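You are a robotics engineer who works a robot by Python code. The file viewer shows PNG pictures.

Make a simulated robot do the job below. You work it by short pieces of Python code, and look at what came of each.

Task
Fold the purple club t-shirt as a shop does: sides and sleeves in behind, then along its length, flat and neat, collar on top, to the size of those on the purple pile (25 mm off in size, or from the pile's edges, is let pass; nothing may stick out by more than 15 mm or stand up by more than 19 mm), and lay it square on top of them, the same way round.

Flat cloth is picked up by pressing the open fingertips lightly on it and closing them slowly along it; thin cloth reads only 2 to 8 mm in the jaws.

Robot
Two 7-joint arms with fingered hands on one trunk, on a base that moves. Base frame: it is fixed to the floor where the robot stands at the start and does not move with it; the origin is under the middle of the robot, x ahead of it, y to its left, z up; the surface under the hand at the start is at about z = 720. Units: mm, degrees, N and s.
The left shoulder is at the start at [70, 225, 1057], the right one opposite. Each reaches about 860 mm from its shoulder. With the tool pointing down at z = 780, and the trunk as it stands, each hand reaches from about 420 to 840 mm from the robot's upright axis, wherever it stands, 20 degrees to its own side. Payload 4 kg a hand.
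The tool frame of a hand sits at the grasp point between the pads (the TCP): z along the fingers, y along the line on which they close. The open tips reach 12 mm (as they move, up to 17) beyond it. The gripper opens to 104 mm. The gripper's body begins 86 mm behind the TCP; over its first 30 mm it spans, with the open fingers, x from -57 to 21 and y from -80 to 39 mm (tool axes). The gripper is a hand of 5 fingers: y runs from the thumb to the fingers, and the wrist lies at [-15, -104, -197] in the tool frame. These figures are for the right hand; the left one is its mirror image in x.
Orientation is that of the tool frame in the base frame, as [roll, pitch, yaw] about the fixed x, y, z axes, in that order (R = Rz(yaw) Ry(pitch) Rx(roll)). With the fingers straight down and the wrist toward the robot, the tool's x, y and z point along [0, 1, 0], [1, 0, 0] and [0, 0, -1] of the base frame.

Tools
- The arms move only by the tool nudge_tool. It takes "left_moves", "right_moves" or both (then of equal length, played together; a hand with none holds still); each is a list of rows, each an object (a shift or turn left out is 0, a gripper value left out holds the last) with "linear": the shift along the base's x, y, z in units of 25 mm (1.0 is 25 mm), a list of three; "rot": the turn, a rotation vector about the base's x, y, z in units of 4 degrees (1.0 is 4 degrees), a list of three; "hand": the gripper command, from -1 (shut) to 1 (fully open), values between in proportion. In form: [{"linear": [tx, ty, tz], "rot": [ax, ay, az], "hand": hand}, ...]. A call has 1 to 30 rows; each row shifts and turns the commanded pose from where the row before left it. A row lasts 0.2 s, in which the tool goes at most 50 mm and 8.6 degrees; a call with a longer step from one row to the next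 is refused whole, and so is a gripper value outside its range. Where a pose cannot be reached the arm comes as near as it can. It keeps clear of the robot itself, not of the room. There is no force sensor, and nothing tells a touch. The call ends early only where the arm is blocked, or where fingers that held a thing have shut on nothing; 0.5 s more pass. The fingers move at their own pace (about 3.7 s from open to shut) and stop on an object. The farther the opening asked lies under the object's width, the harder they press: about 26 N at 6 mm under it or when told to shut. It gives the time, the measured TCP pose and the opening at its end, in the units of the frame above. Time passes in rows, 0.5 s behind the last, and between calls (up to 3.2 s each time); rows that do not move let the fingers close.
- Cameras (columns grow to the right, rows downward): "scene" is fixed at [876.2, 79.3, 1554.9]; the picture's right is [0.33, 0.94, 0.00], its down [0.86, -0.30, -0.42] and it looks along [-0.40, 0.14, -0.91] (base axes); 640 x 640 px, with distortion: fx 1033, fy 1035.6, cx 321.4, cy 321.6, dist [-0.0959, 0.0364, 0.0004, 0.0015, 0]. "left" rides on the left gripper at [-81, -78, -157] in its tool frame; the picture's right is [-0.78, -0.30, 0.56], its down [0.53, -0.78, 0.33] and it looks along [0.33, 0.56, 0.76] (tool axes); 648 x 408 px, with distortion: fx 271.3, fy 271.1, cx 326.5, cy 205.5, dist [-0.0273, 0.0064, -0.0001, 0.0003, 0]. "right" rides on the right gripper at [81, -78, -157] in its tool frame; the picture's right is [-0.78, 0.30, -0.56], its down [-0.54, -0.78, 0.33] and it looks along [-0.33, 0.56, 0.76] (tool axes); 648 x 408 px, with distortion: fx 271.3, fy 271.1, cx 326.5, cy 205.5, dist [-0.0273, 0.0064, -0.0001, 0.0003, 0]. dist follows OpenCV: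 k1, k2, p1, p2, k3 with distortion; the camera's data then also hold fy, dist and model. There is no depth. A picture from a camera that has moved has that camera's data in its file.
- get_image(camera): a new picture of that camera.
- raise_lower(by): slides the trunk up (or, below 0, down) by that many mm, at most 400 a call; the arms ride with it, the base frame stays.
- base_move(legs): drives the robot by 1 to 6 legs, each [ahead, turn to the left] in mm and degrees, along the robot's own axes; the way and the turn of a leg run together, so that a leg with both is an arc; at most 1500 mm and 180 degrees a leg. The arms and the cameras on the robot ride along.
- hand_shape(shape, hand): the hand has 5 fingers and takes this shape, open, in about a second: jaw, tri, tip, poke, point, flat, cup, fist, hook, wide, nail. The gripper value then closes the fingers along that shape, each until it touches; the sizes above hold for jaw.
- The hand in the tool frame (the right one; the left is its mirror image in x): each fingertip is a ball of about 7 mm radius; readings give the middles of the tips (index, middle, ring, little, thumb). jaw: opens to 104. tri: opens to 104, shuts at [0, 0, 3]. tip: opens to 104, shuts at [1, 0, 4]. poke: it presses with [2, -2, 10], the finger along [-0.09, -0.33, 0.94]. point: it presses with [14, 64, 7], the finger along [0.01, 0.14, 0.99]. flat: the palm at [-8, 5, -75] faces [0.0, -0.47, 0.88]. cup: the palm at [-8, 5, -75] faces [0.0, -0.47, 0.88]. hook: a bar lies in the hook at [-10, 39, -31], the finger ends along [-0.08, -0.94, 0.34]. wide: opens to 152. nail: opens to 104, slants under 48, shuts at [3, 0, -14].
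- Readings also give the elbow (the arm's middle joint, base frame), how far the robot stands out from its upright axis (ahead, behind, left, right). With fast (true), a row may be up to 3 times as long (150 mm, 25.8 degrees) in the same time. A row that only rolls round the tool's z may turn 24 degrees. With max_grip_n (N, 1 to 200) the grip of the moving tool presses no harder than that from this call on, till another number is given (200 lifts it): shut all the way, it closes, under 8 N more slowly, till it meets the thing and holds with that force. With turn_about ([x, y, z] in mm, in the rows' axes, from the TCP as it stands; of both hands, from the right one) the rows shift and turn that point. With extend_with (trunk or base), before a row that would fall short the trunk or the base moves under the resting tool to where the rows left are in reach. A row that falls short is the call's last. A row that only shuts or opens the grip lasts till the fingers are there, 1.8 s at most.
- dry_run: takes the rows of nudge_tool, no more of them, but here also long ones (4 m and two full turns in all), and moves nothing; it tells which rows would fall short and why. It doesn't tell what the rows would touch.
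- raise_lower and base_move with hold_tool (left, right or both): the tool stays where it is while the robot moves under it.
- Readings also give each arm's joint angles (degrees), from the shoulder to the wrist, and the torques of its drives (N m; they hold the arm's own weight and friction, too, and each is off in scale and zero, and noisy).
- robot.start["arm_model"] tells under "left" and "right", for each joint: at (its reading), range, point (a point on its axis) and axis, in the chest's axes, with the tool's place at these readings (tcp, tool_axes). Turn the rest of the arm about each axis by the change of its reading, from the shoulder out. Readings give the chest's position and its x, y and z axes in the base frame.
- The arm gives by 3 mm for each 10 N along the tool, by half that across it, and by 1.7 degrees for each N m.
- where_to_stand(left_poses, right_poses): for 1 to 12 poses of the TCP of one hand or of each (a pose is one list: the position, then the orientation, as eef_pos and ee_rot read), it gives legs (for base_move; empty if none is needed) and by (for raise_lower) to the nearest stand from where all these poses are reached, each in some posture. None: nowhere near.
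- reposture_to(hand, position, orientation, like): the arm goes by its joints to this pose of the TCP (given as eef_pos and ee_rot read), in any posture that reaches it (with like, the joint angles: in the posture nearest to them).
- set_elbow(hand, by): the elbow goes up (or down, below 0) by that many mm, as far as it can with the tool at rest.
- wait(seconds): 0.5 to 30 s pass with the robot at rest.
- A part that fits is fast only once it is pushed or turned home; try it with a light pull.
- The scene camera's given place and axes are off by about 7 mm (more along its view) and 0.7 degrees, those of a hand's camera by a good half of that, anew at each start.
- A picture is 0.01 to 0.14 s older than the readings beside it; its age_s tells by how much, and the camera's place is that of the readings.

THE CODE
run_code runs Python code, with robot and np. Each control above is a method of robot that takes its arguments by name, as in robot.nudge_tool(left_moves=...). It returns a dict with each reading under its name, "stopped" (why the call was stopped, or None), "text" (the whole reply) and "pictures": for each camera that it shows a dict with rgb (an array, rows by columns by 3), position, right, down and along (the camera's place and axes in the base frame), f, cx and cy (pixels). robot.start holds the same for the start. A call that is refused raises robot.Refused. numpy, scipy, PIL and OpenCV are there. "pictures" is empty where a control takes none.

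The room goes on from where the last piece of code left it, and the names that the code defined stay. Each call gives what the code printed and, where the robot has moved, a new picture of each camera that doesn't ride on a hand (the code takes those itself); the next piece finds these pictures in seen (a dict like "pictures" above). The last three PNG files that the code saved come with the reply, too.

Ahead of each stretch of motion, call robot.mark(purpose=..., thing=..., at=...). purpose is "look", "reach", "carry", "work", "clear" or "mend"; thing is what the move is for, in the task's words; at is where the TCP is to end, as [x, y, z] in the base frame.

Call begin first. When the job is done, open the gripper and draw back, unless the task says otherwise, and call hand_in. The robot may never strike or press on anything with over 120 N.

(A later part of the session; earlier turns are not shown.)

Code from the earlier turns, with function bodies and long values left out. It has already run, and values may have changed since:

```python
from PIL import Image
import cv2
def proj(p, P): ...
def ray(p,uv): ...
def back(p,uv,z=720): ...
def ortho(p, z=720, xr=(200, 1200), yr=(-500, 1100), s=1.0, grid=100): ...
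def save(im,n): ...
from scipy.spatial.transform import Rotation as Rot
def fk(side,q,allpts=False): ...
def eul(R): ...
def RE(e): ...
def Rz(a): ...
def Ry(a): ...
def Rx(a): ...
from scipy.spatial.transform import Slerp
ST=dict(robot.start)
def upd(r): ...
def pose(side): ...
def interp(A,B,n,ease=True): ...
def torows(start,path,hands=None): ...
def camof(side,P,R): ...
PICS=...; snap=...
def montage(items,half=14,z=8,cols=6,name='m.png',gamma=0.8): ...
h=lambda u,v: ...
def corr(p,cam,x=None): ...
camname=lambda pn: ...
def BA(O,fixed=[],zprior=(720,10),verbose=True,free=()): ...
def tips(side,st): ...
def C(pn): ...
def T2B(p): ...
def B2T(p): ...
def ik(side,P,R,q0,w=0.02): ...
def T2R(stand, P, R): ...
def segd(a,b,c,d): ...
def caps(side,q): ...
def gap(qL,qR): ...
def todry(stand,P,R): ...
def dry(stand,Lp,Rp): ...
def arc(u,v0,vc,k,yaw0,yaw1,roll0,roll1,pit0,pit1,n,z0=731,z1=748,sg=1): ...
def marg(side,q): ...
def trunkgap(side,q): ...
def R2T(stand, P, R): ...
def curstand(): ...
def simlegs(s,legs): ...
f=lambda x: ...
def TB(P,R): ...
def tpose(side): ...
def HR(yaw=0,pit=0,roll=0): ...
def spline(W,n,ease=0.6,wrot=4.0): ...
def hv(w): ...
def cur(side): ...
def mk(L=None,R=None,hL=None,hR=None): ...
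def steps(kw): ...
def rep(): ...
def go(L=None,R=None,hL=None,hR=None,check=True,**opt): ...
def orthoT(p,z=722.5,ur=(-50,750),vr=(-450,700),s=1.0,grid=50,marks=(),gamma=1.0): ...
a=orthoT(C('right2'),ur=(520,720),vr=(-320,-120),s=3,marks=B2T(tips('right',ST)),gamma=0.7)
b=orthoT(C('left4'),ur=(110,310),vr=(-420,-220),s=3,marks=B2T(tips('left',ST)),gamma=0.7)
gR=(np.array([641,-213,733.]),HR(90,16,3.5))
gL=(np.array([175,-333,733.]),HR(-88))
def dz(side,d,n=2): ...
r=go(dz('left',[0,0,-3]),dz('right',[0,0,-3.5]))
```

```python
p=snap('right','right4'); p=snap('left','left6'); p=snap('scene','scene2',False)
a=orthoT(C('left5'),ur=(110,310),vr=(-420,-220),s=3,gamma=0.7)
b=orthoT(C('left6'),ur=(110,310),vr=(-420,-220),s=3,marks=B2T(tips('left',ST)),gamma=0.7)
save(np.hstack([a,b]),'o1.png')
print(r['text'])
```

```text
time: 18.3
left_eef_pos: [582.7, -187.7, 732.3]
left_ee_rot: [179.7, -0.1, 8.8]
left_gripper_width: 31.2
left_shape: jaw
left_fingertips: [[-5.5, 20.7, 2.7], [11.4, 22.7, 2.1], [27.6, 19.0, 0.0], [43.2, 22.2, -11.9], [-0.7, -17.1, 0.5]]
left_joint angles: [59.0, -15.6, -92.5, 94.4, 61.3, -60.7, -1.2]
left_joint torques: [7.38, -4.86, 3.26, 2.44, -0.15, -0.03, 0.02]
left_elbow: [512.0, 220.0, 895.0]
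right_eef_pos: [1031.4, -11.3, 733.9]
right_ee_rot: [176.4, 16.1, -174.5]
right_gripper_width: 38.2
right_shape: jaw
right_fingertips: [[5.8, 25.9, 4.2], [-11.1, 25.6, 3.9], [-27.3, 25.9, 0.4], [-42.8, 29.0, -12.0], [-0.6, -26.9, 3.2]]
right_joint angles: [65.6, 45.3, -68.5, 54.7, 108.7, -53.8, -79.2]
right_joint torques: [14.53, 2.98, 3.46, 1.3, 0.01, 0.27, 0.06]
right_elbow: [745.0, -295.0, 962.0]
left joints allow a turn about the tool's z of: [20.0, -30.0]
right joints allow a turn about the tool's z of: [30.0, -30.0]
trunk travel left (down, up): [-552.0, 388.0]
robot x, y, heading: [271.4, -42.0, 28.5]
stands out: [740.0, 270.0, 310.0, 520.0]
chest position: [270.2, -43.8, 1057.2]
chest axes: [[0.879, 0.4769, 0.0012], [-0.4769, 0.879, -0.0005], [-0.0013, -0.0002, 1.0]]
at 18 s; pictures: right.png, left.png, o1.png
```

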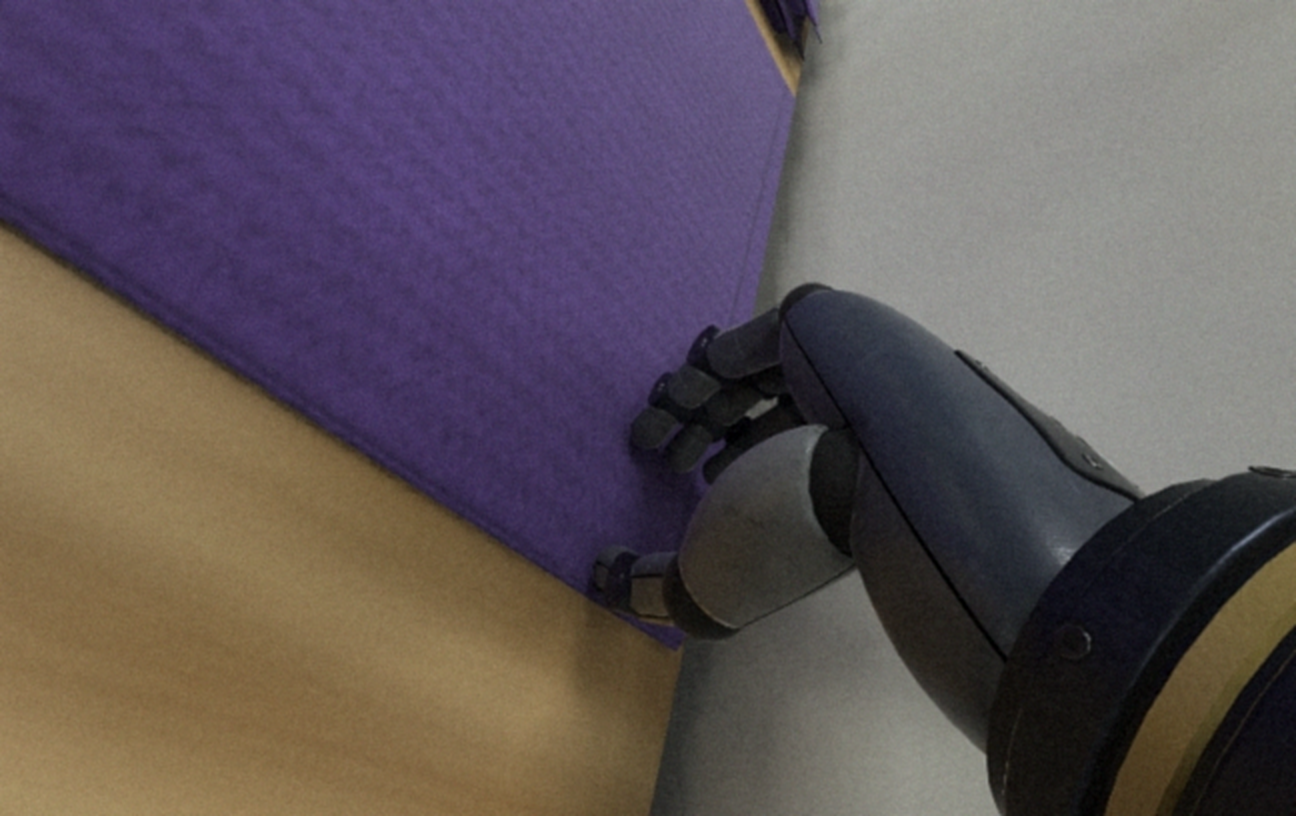

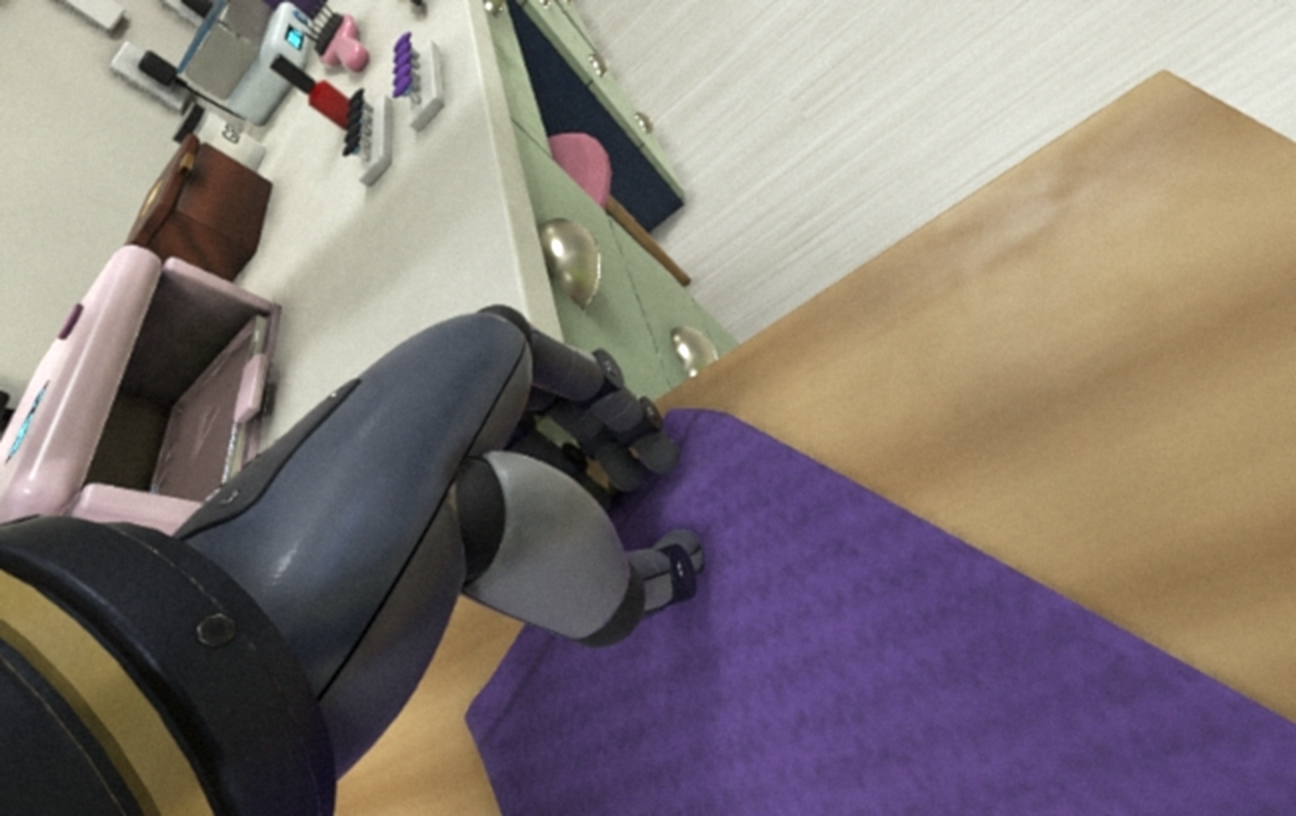

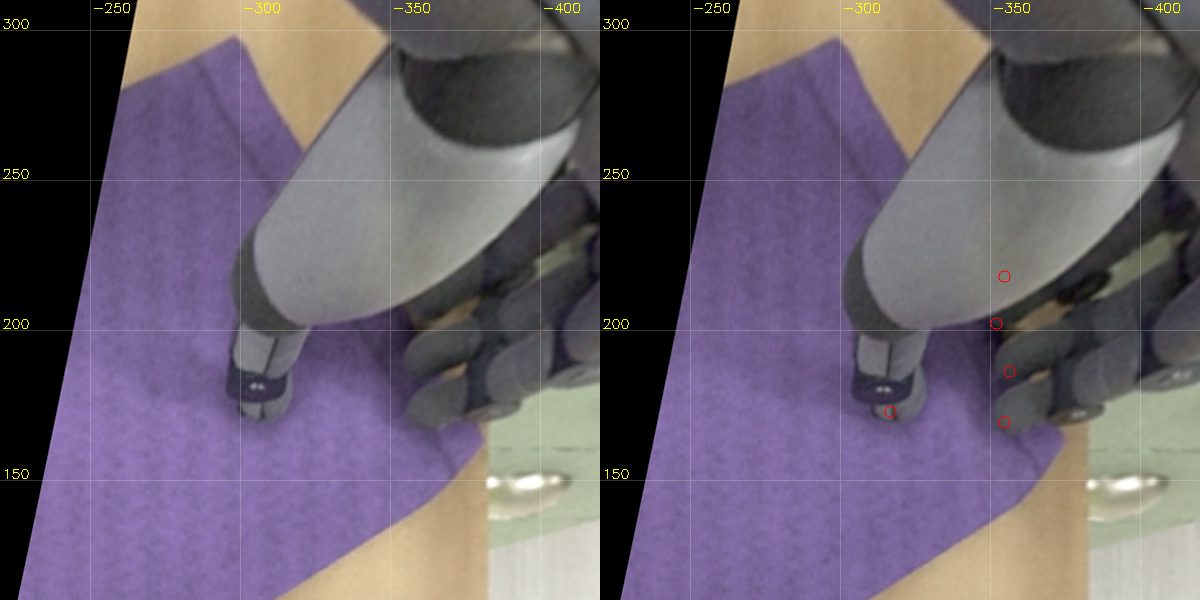

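```python
robot.mark(purpose='work',thing='pinch the right side and sleeve of the purple t-shirt',at=T2B(cur('right')[0]+[0,16,1]).tolist())
LP=dz('left',[0,12,0],5); RP=dz('right',[0,16,1],7); LP+= [LP[-1]]*6; RP+=[RP[-1]]*4
r=go(LP,RP,-1,-1)
print(ST['left_fingertips'],ST['right_fingertips'])
p=snap('right','right5'); p=snap('left','left7')
```

```text
{'left_moves': (np.float64(2.4), np.float64(0.0), 11), 'right_moves': (np.float64(2.3), np.float64(0.0), 11)}
time: 21.4
left_eef_pos: [581.1, -175.0, 731.3]
left_ee_rot: [-179.9, 0.0, 8.8]
left_gripper_width: 0.0
left_shape: jaw
left_fingertips: [[-6.8, -0.1, 0.6], [12.3, 2.7, 2.2], [26.4, 1.8, -0.3], [43.0, 4.2, -11.8], [1.4, 11.1, -4.9]]
left_joint angles: [59.2, -13.6, -92.4, 96.5, 61.4, -61.1, -1.2]
left_joint torques: [8.66, -6.39, 5.0, 3.29, -0.15, 0.59, 0.09]
left_elbow: [510.0, 231.0, 895.0]
right_eef_pos: [1030.6, 4.3, 734.3]
right_ee_rot: [176.0, 16.1, -174.5]
right_gripper_width: 0.0
right_shape: jaw
right_fingertips: [[6.8, 3.1, 3.3], [-10.7, 3.9, 5.0], [-26.2, -0.2, 1.4], [-41.7, 1.9, -12.9], [-1.4, -11.4, 4.7]]
right_joint angles: [65.9, 43.7, -68.5, 54.4, 107.7, -53.3, -78.0]
right_joint torques: [17.47, 3.15, 5.38, 1.12, 0.31, 0.38, -0.07]
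right_elbow: [747.0, -286.0, 961.0]
left joints allow a turn about the tool's z of: [30.0, -40.0]
right joints allow a turn about the tool's z of: [30.0, -30.0]
trunk travel left (down, up): [-552.0, 388.0]
robot x, y, heading: [271.4, -42.0, 28.5]
stands out: [740.0, 270.0, 310.0, 510.0]
chest position: [271.1, -43.8, 1057.0]
chest axes: [[0.8789, 0.477, 0.0004], [-0.477, 0.8789, -0.0001], [-0.0004, -0.0001, 1.0]]
stopped in row 11 (left hand): the held thing left the tool; the commanded pose is now the measured one
left [ 174.2 -321.1  731.3]  w 0.0 q [59.2, -13.6, -92.4, 96.5, 61.4, -61.1, -1.2] tq [8.66, -6.39, 5.0, 3.29, -0.15, 0.59, 0.09] elb [152.  90. 895.]
   tips [[167.4, -321.2, 730.7], [186.6, -323.4, 729.1], [200.6, -322.0, 731.6], [217.3, -323.8, 743.1], [176.0, -332.1, 736.2]]
right [ 641.8 -196.6  734.3]  w 0.0 q [65.9, 43.7, -68.5, 54.4, 107.7, -53.3, -78.0] tq [17.47, 3.15, 5.38, 1.12, 0.31, 0.38, -0.07] elb [ 326. -451.  961.]
   tips [[636.2, -193.1, 729.5], [653.5, -192.6, 732.7], [667.4, -197.3, 740.2], [678.3, -196.4, 758.4], [644.4, -207.7, 729.4]]
t 21.4 stand [-117.5 -152.2   21.7 1057. ] stopped stopped in row 11 (left hand): the held thing left the tool; the commanded pose is now the measured one
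[[-6.8, -0.1, 0.6], [12.3, 2.7, 2.2], [26.4, 1.8, -0.3], [43.0, 4.2, -11.8], [1.4, 11.1, -4.9]] [[6.8, 3.1, 3.3], [-10.7, 3.9, 5.0], [-26.2, -0.2, 1.4], [-41.7, 1.9, -12.9], [-1.4, -11.4, 4.7]]
at 22 s; pictures: scene, right.png, left.png
```

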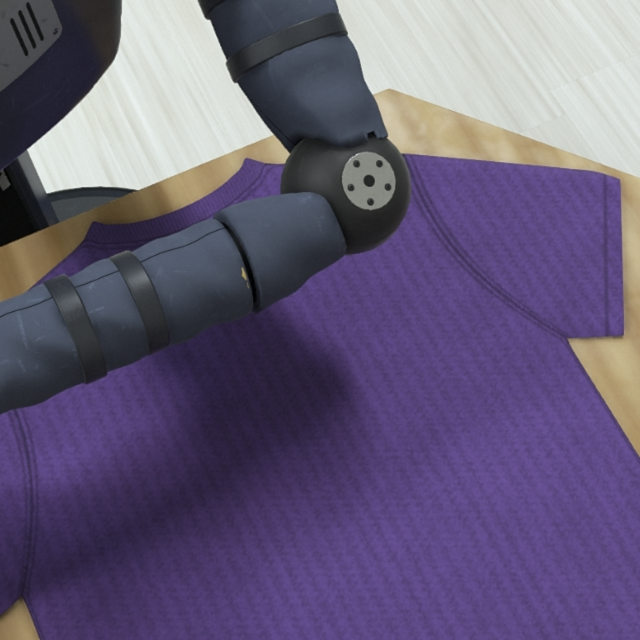

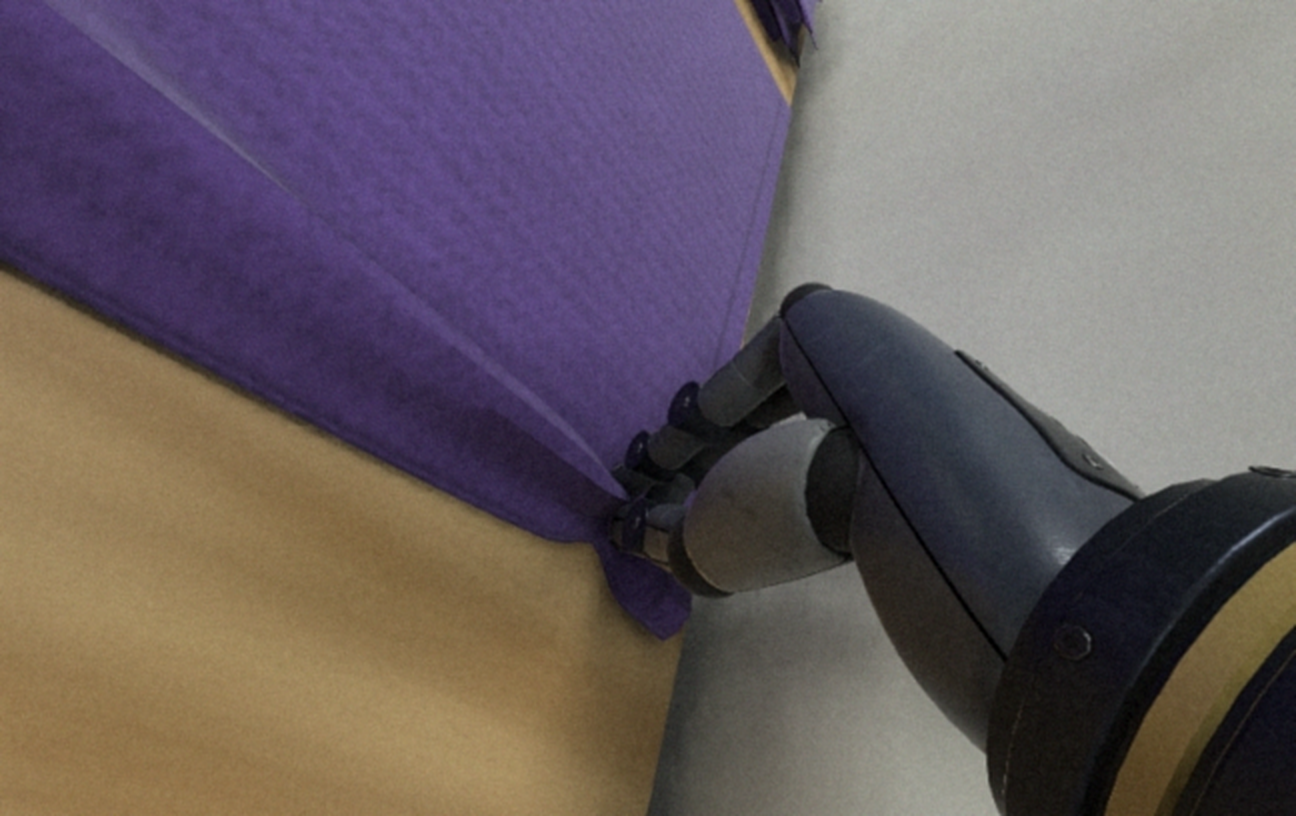

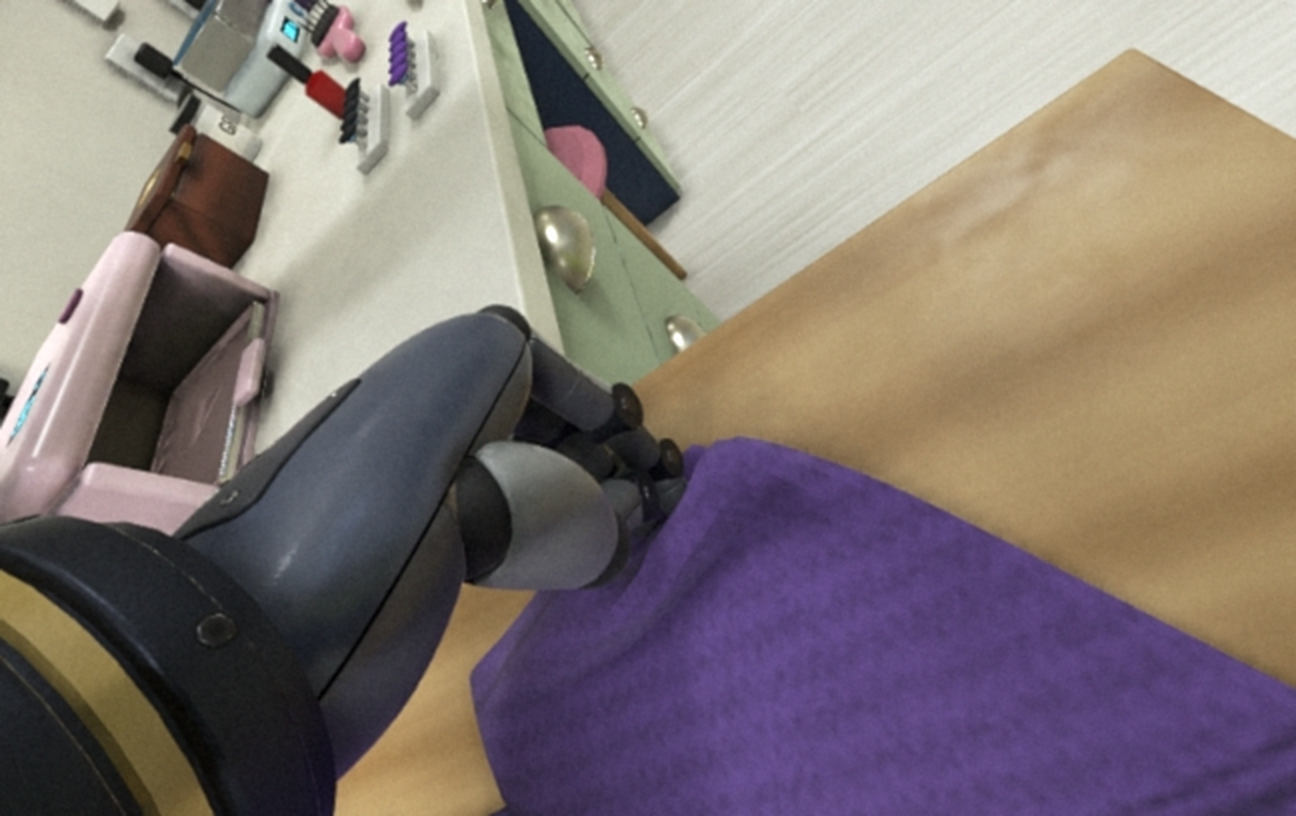

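```python
def crop(pn,box,z=6,g=0.55):
    im=Image.fromarray(PICS[pn]['rgb']).crop(box); im=im.resize((im.width*z,im.height*z),Image.BICUBIC)
    return (255*(np.array(im)/255.)**g).astype(np.uint8)
save(np.hstack([crop('right5',(250,180,370,330)),crop('left7',(270,180,390,330))]),'o1.png')
save(orthoT(C('left7'),ur=(60,330),vr=(-420,-200),s=3,marks=B2T(tips('left',ST)),gamma=0.7),'o2.png')
```

```text
at 22 s; pictures: o1.png, o2.png
```

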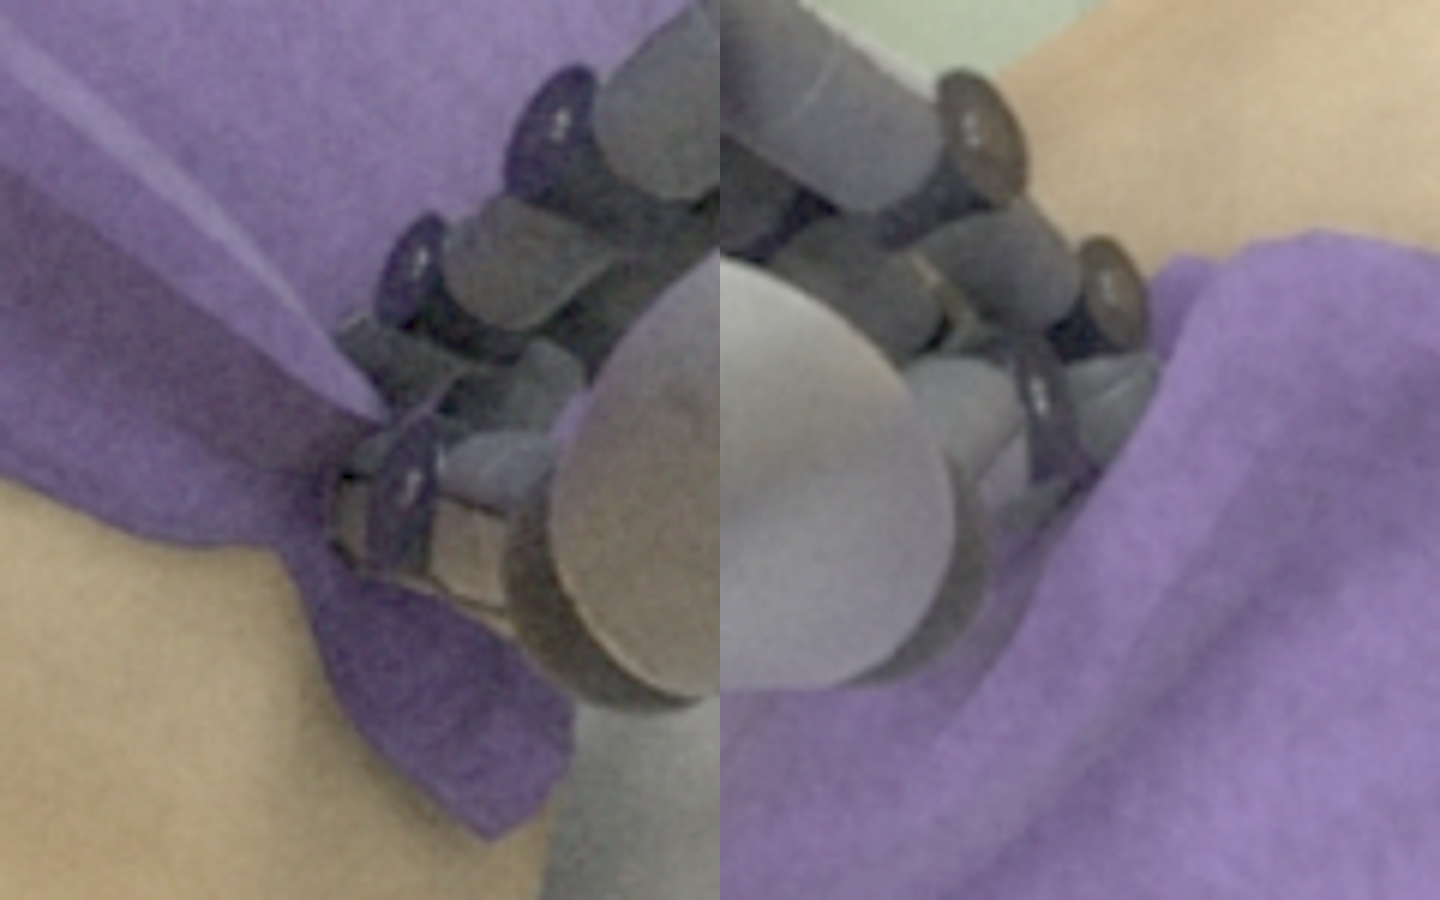

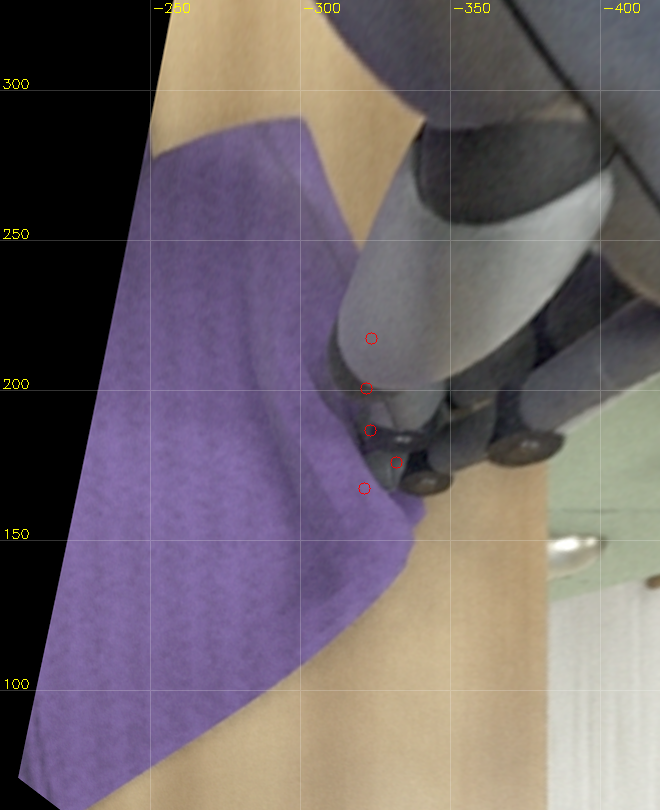

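```python
gL=(np.array([176,-316,754.]),HR(-88,9,-3))
robot.mark(purpose='mend',thing='pinch the right sleeve of the purple t-shirt anew',at=T2B(gL[0]).tolist())
LP=spline([cur('left'),(np.array([175,-320,748.]),HR(-88,4,-1)),gL],6,0.3); LP+=[LP[-1]]*4
r=go(LP,None,[None,hv(44)])
print(ST['left_fingertips'],ST['right_fingertips'])
p=snap('left','left8'); p=snap('right','right6',False)
save(orthoT(C('left8'),ur=(60,330),vr=(-420,-200),s=3,marks=B2T(tips('left',ST)),gamma=0.7),'o2.png')
```

```text
{'left_moves': (np.float64(6.9), np.float64(1.8), 10)}
left [ 176.2 -316.5  753.5] err [ 0.2 -0.5 -0.5] [-0.2  0.4 -0.3] w 42.7 q [60.3, -11.1, -92.5, 104.7, 51.6, -60.4, 3.4] tq [8.3, -6.15, 5.28, 3.05, -0.29, 0.83, 0.09] elb [153. 106. 898.]
   tips [[171.6, -345.6, 750.2], [188.3, -345.7, 753.2], [202.9, -344.7, 758.5], [218.3, -345.3, 773.6], [175.6, -286.2, 748.5]]
right [ 642.  -196.7  734.2]  w 0.0 q [65.9, 43.7, -68.5, 54.4, 107.7, -53.3, -78.0] tq [16.98, 3.99, 5.3, 1.02, 0.08, 0.41, -0.01] elb [ 326. -451.  961.]
   tips [[636.4, -193.3, 729.4], [653.7, -192.7, 732.6], [667.6, -197.4, 740.1], [678.5, -196.6, 758.3], [644.6, -207.8, 729.3]]
t 23.9 stand [-117.5 -152.2   21.7 1057.1] stopped None
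[[-6.2, 28.7, 4.2], [10.7, 29.5, 3.7], [26.0, 29.2, 0.6], [43.4, 31.2, -12.0], [-0.2, -30.6, 3.2]] [[6.8, 3.1, 3.3], [-10.7, 3.9, 5.0], [-26.2, -0.2, 1.4], [-41.7, 1.9, -12.9], [-1.4, -11.4, 4.7]]
at 24 s; pictures: scene, left.png, o2.png
```

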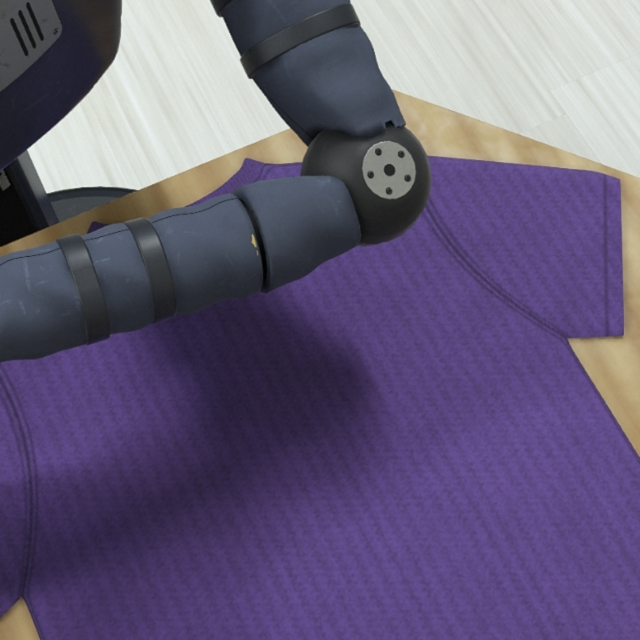

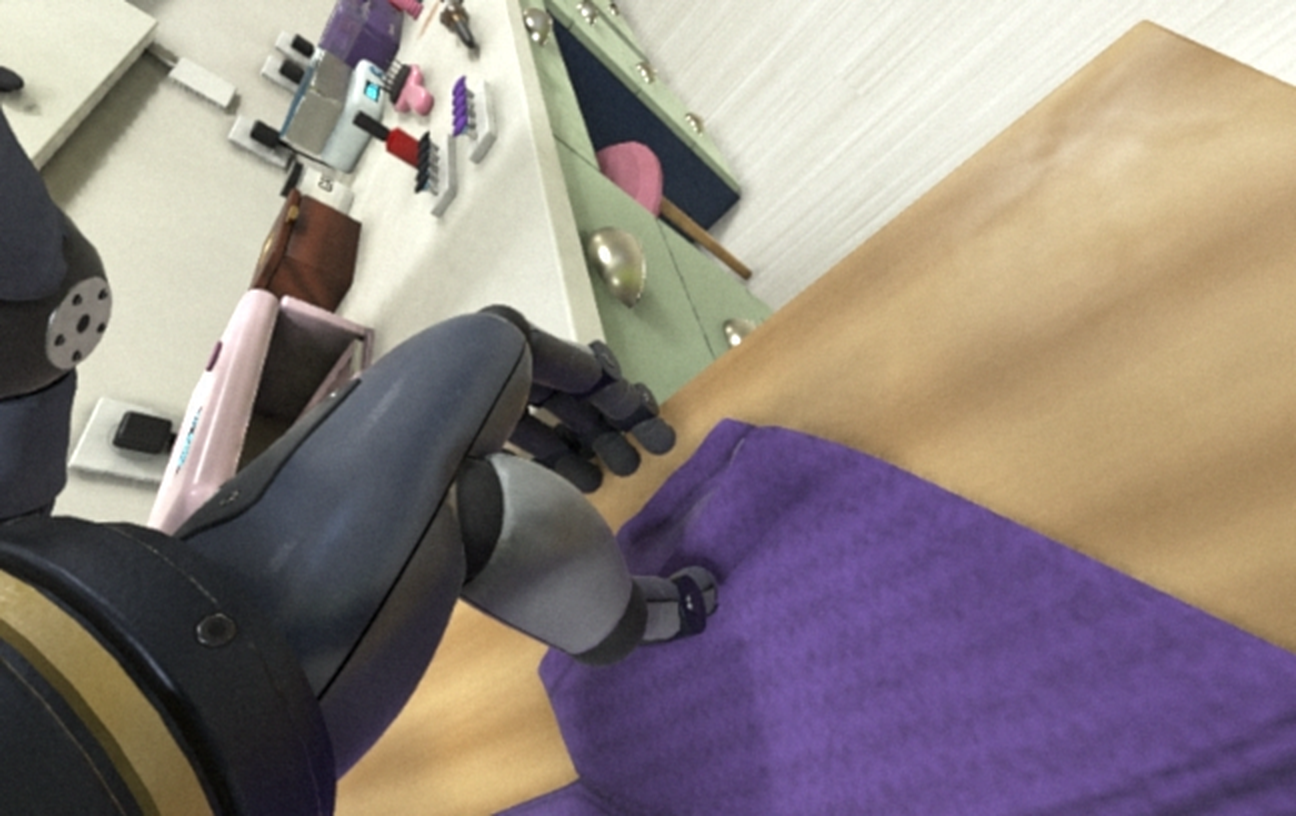

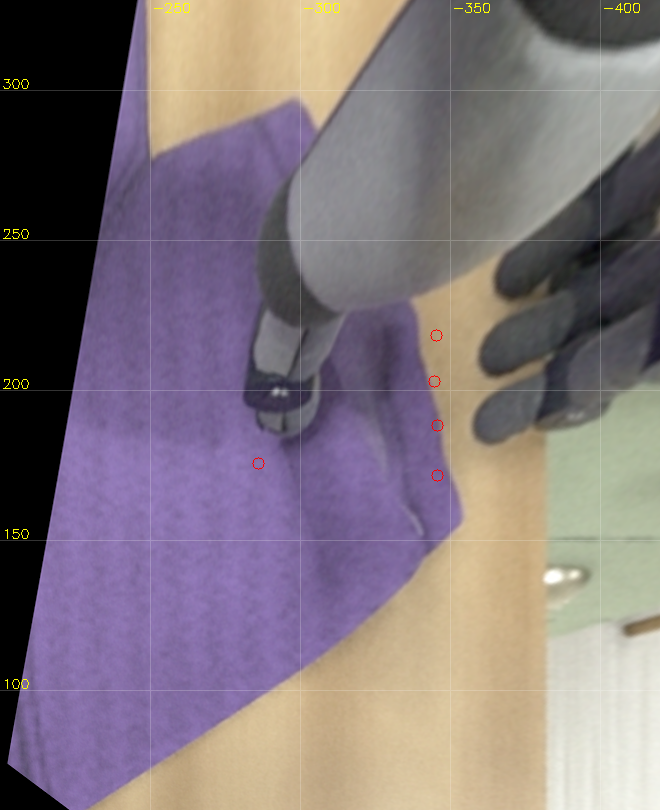

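```python
gL=(np.array([176,-312,731.]),HR(-88,9,-2.6))
r=go(spline([cur('left'),gL],6,1))
print(ST['left_fingertips'],ST['right_fingertips'])
p=snap('left','left9')
```

```text
{'left_moves': (np.float64(5.8), np.float64(0.1), 6)}
left [ 176.2 -312.4  733.8] err [ 0.2 -0.4  2.8] [-0.1  0.1 -0.2] w 43.2 q [55.8, -10.0, -92.4, 103.9, 48.8, -61.4, 0.1] tq [7.3, -4.89, 2.99, 2.43, -0.29, 0.16, 0.09] elb [140. 107. 875.]
   tips [[171.7, -341.5, 730.2], [188.3, -341.6, 733.3], [202.9, -340.5, 738.7], [218.2, -341.3, 753.9], [175.6, -282.0, 729.0]]
right [ 641.8 -196.7  734.2]  w 0.0 q [65.9, 43.7, -68.5, 54.4, 107.7, -53.3, -78.0] tq [17.2, 3.59, 5.28, 1.01, 0.11, 0.3, -0.01] elb [ 326. -451.  961.]
   tips [[636.2, -193.2, 729.4], [653.5, -192.7, 732.6], [667.4, -197.4, 740.1], [678.3, -196.5, 758.3], [643.5, -207.9, 730.3]]
t 25.5 stand [-117.5 -152.2   21.7 1056.9] stopped None
[[-6.2, 28.7, 4.2], [10.7, 29.5, 3.7], [26.0, 29.2, 0.6], [43.4, 31.2, -12.0], [-0.2, -30.6, 3.2]] [[6.8, 3.1, 3.3], [-10.7, 3.9, 5.0], [-26.2, -0.2, 1.4], [-41.7, 1.9, -12.9], [-0.8, -11.4, 3.5]]
at 26 s; pictures: scene, left.png
```

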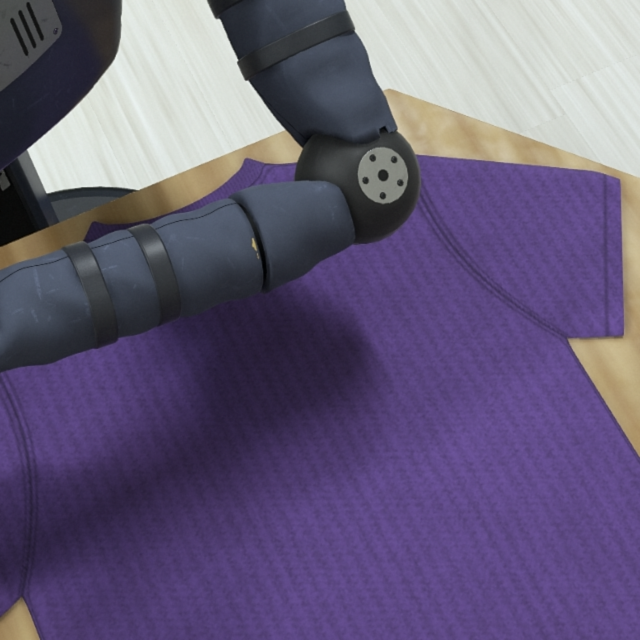

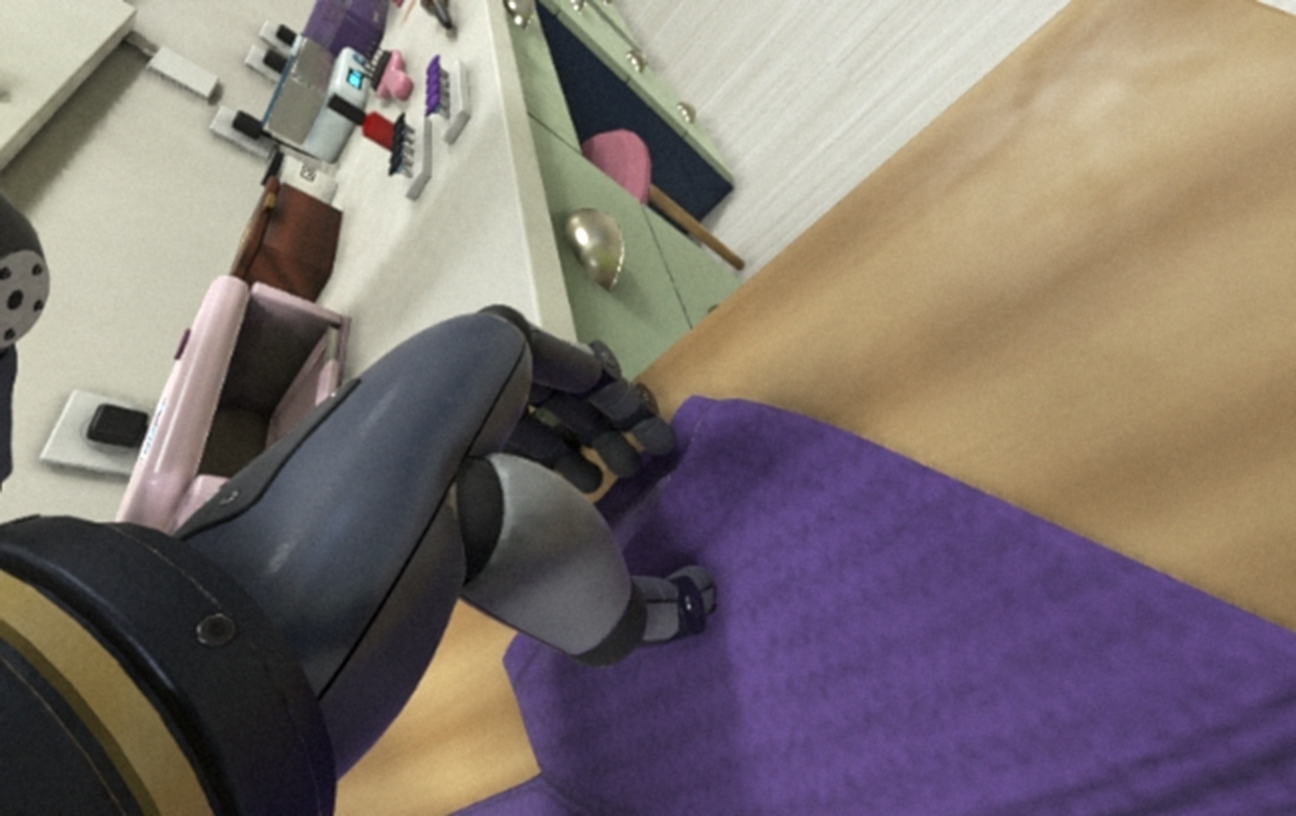

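```python
LP=dz('left',[0,17,0],8); LP+= [LP[-1]]*4
robot.mark(purpose='work',thing='pinch the right sleeve of the purple t-shirt',at=T2B(LP[-1][0]).tolist())
r=go(LP,None,-1)
print(ST['left_fingertips'],ST['right_fingertips'])
p=snap('right','right7',False); p=snap('left','left10')
save(np.hstack([crop('right7',(250,180,370,330)),crop('left10',(270,180,390,330))]),'o1.png')
```

```text
{'left_moves': (np.float64(2.1), np.float64(0.0), 12)}
left [ 177.6 -295.9  734.5] err [ 1.6 -0.9  3.5] [-0.3 -0.  -0.2] w 0.0 q [56.1, -7.0, -91.9, 106.5, 49.2, -61.0, -0.4] tq [6.77, -3.81, 1.53, 2.08, 0.14, -0.3, 0.08] elb [137. 125. 875.]
   tips [[171.5, -301.7, 728.4], [187.6, -299.5, 730.0], [205.1, -295.2, 738.4], [218.6, -296.0, 753.6], [176.8, -285.8, 730.2]]
right [ 641.8 -196.7  734.2]  w 0.0 q [65.9, 43.7, -68.5, 54.4, 107.7, -53.3, -78.0] tq [17.02, 3.94, 5.1, 1.21, 0.16, 0.38, -0.02] elb [ 326. -451.  961.]
   tips [[636.2, -193.2, 729.4], [653.5, -192.7, 732.6], [667.4, -197.4, 740.1], [678.3, -196.5, 758.3], [643.5, -207.9, 730.3]]
t 28.2 stand [-117.5 -152.2   21.7 1056.8] stopped None
[[-7.2, 5.2, 5.4], [9.0, 3.6, 6.2], [27.8, 0.3, 0.4], [43.4, 2.4, -12.4], [-1.1, -10.4, 3.6]] [[6.8, 3.1, 3.3], [-10.7, 3.9, 5.0], [-26.2, -0.2, 1.4], [-41.7, 1.9, -12.9], [-0.8, -11.4, 3.5]]
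at 28 s; pictures: scene, left.png, o1.png
```

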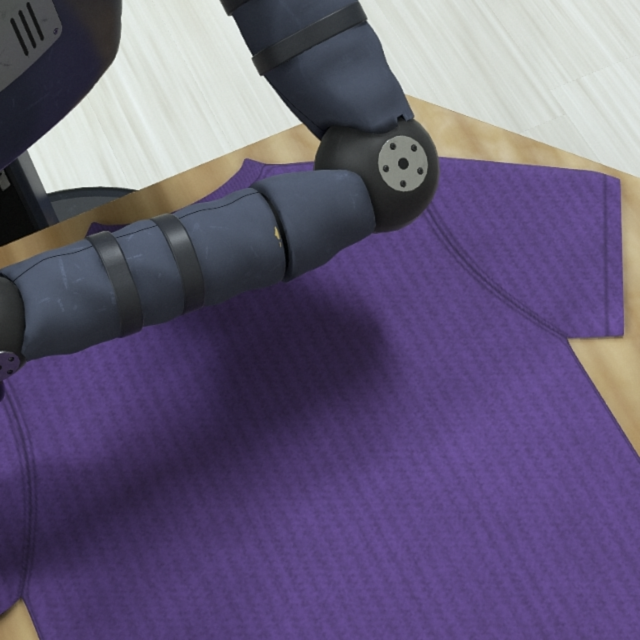

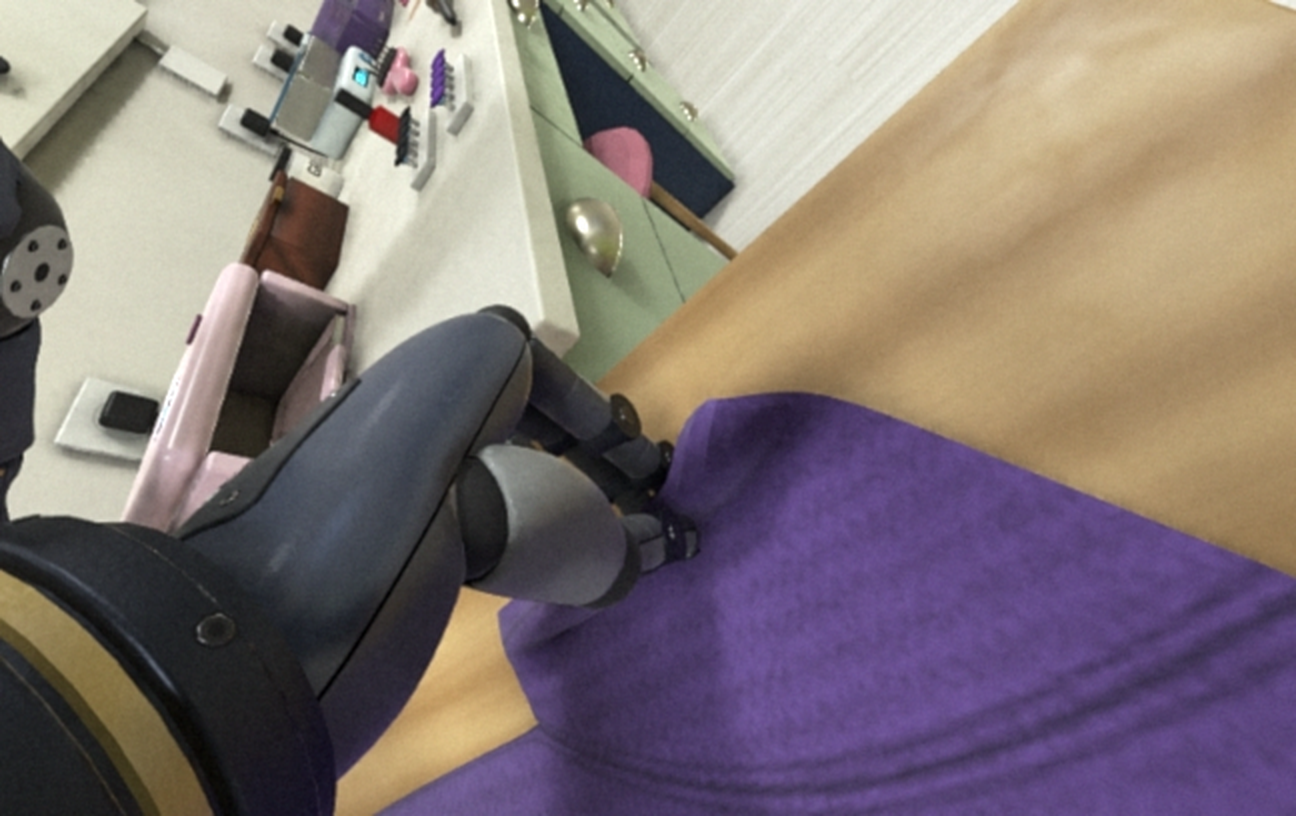

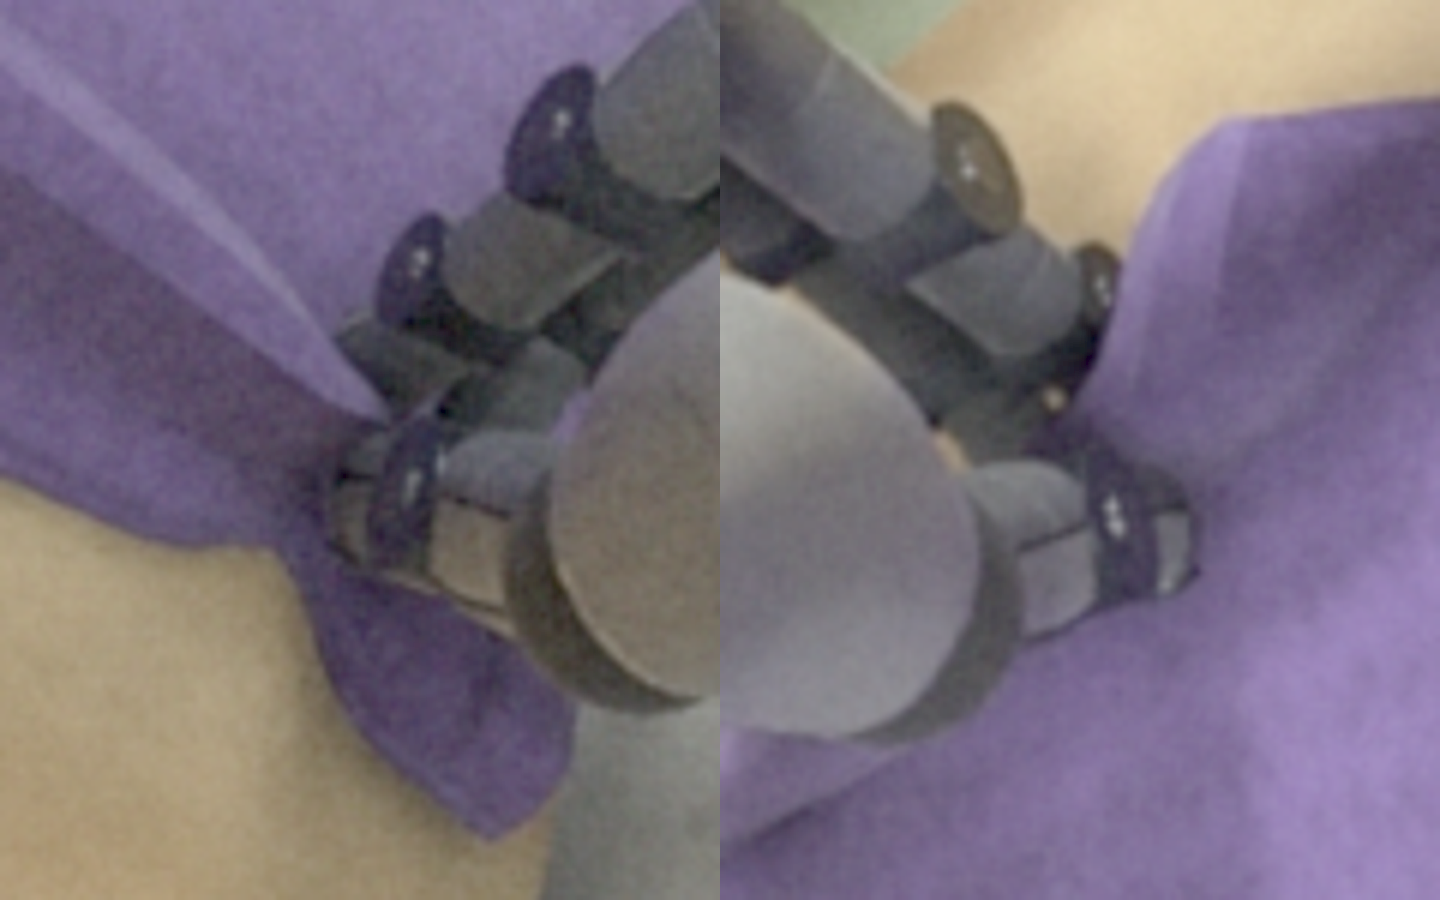

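```python
def foldpath(start,end,H,ts,R1):
    (P0,Ra),P1=start,np.array(end,float); sl=Slerp([0,1],Rot.from_matrix([Ra,R1])); out=[]
    for t in ts:
        ph=np.pi*t; w=0.5-0.5*np.cos(ph)
        P=P0+(P1-P0)*w; P[2]=P0[2]+(P1[2]-P0[2])*t+H*np.sin(ph)
        out.append((P,sl(t).as_matrix()))
    return out
SL=(np.array([177,-295.5,734.]),cur('left')[1]); SR=(np.array([641.8,-196.7,734.]),cur('right')[1])
EL=([175,3,747],HR(-88,5,-35)); ER=([642,-92,745],HR(90,24,-35))
ts=np.linspace(0,1,29)[1:]
FL=foldpath(SL,EL[0],125,ts,EL[1]); FR=foldpath(SR,ER[0],45,ts,ER[1])
print(robot.dry_run(**mk(FL,FR))['text'])
robot.mark(purpose='work',thing='fold the right side and sleeve of the purple t-shirt in',at=T2B(ER[0]).tolist())
r=go(FL[:14],FR[:14])
p=snap('right','right8'); p=snap('left','left11')
```

```text
every row is in reach
left fingertips at the last pose, as now bent (base frame): [[538.0, 139.0, 745.0], [555.0, 142.0, 744.0], [571.0, 152.0, 748.0], [584.0, 160.0, 760.0], [543.0, 153.0, 737.0]]
right fingertips at the last pose, as now bent (base frame): [[1014.0, 106.0, 737.0], [1029.0, 112.0, 741.0], [1043.0, 117.0, 752.0], [1050.0, 130.0, 766.0], [1022.0, 98.0, 748.0]]
{'left_moves': (np.float64(17.5), np.float64(1.2), 14), 'right_moves': (np.float64(5.9), np.float64(1.4), 14)}
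left [ 176.  -146.6  864.9] err [-0.  -0.3 -0.6] [-0.1  0.1 -0.1] w 0.0 q [61.3, 25.1, -71.3, 129.5, 79.8, -54.2, -15.2] tq [10.22, -1.2, 4.21, 1.55, 0.0, 1.0, 0.14] elb [ 72. 295. 916.]
   tips [[169.6, -153.7, 860.8], [187.9, -151.3, 861.3], [203.6, -145.2, 867.5], [217.6, -142.0, 881.9], [176.3, -138.0, 857.8]]
right [ 642.3 -144.8  783.7] err [ 0.4 -0.4 -0.8] [ 0.2  0.1 -0.2] w 0.0 q [79.2, 34.8, -80.2, 57.5, 86.5, -61.0, -57.2] tq [20.04, 1.26, 6.19, 0.8, 0.16, 0.7, -0.05] elb [ 353. -395. 1008.]
   tips [[637.0, -143.3, 777.7], [654.0, -141.2, 781.6], [667.4, -142.8, 791.1], [677.1, -135.7, 808.5], [644.3, -156.6, 783.8]]
t 31.6 stand [-117.5 -152.2   21.7 1057.9] stopped None
at 33 s; pictures: scene, right.png, left.png
```

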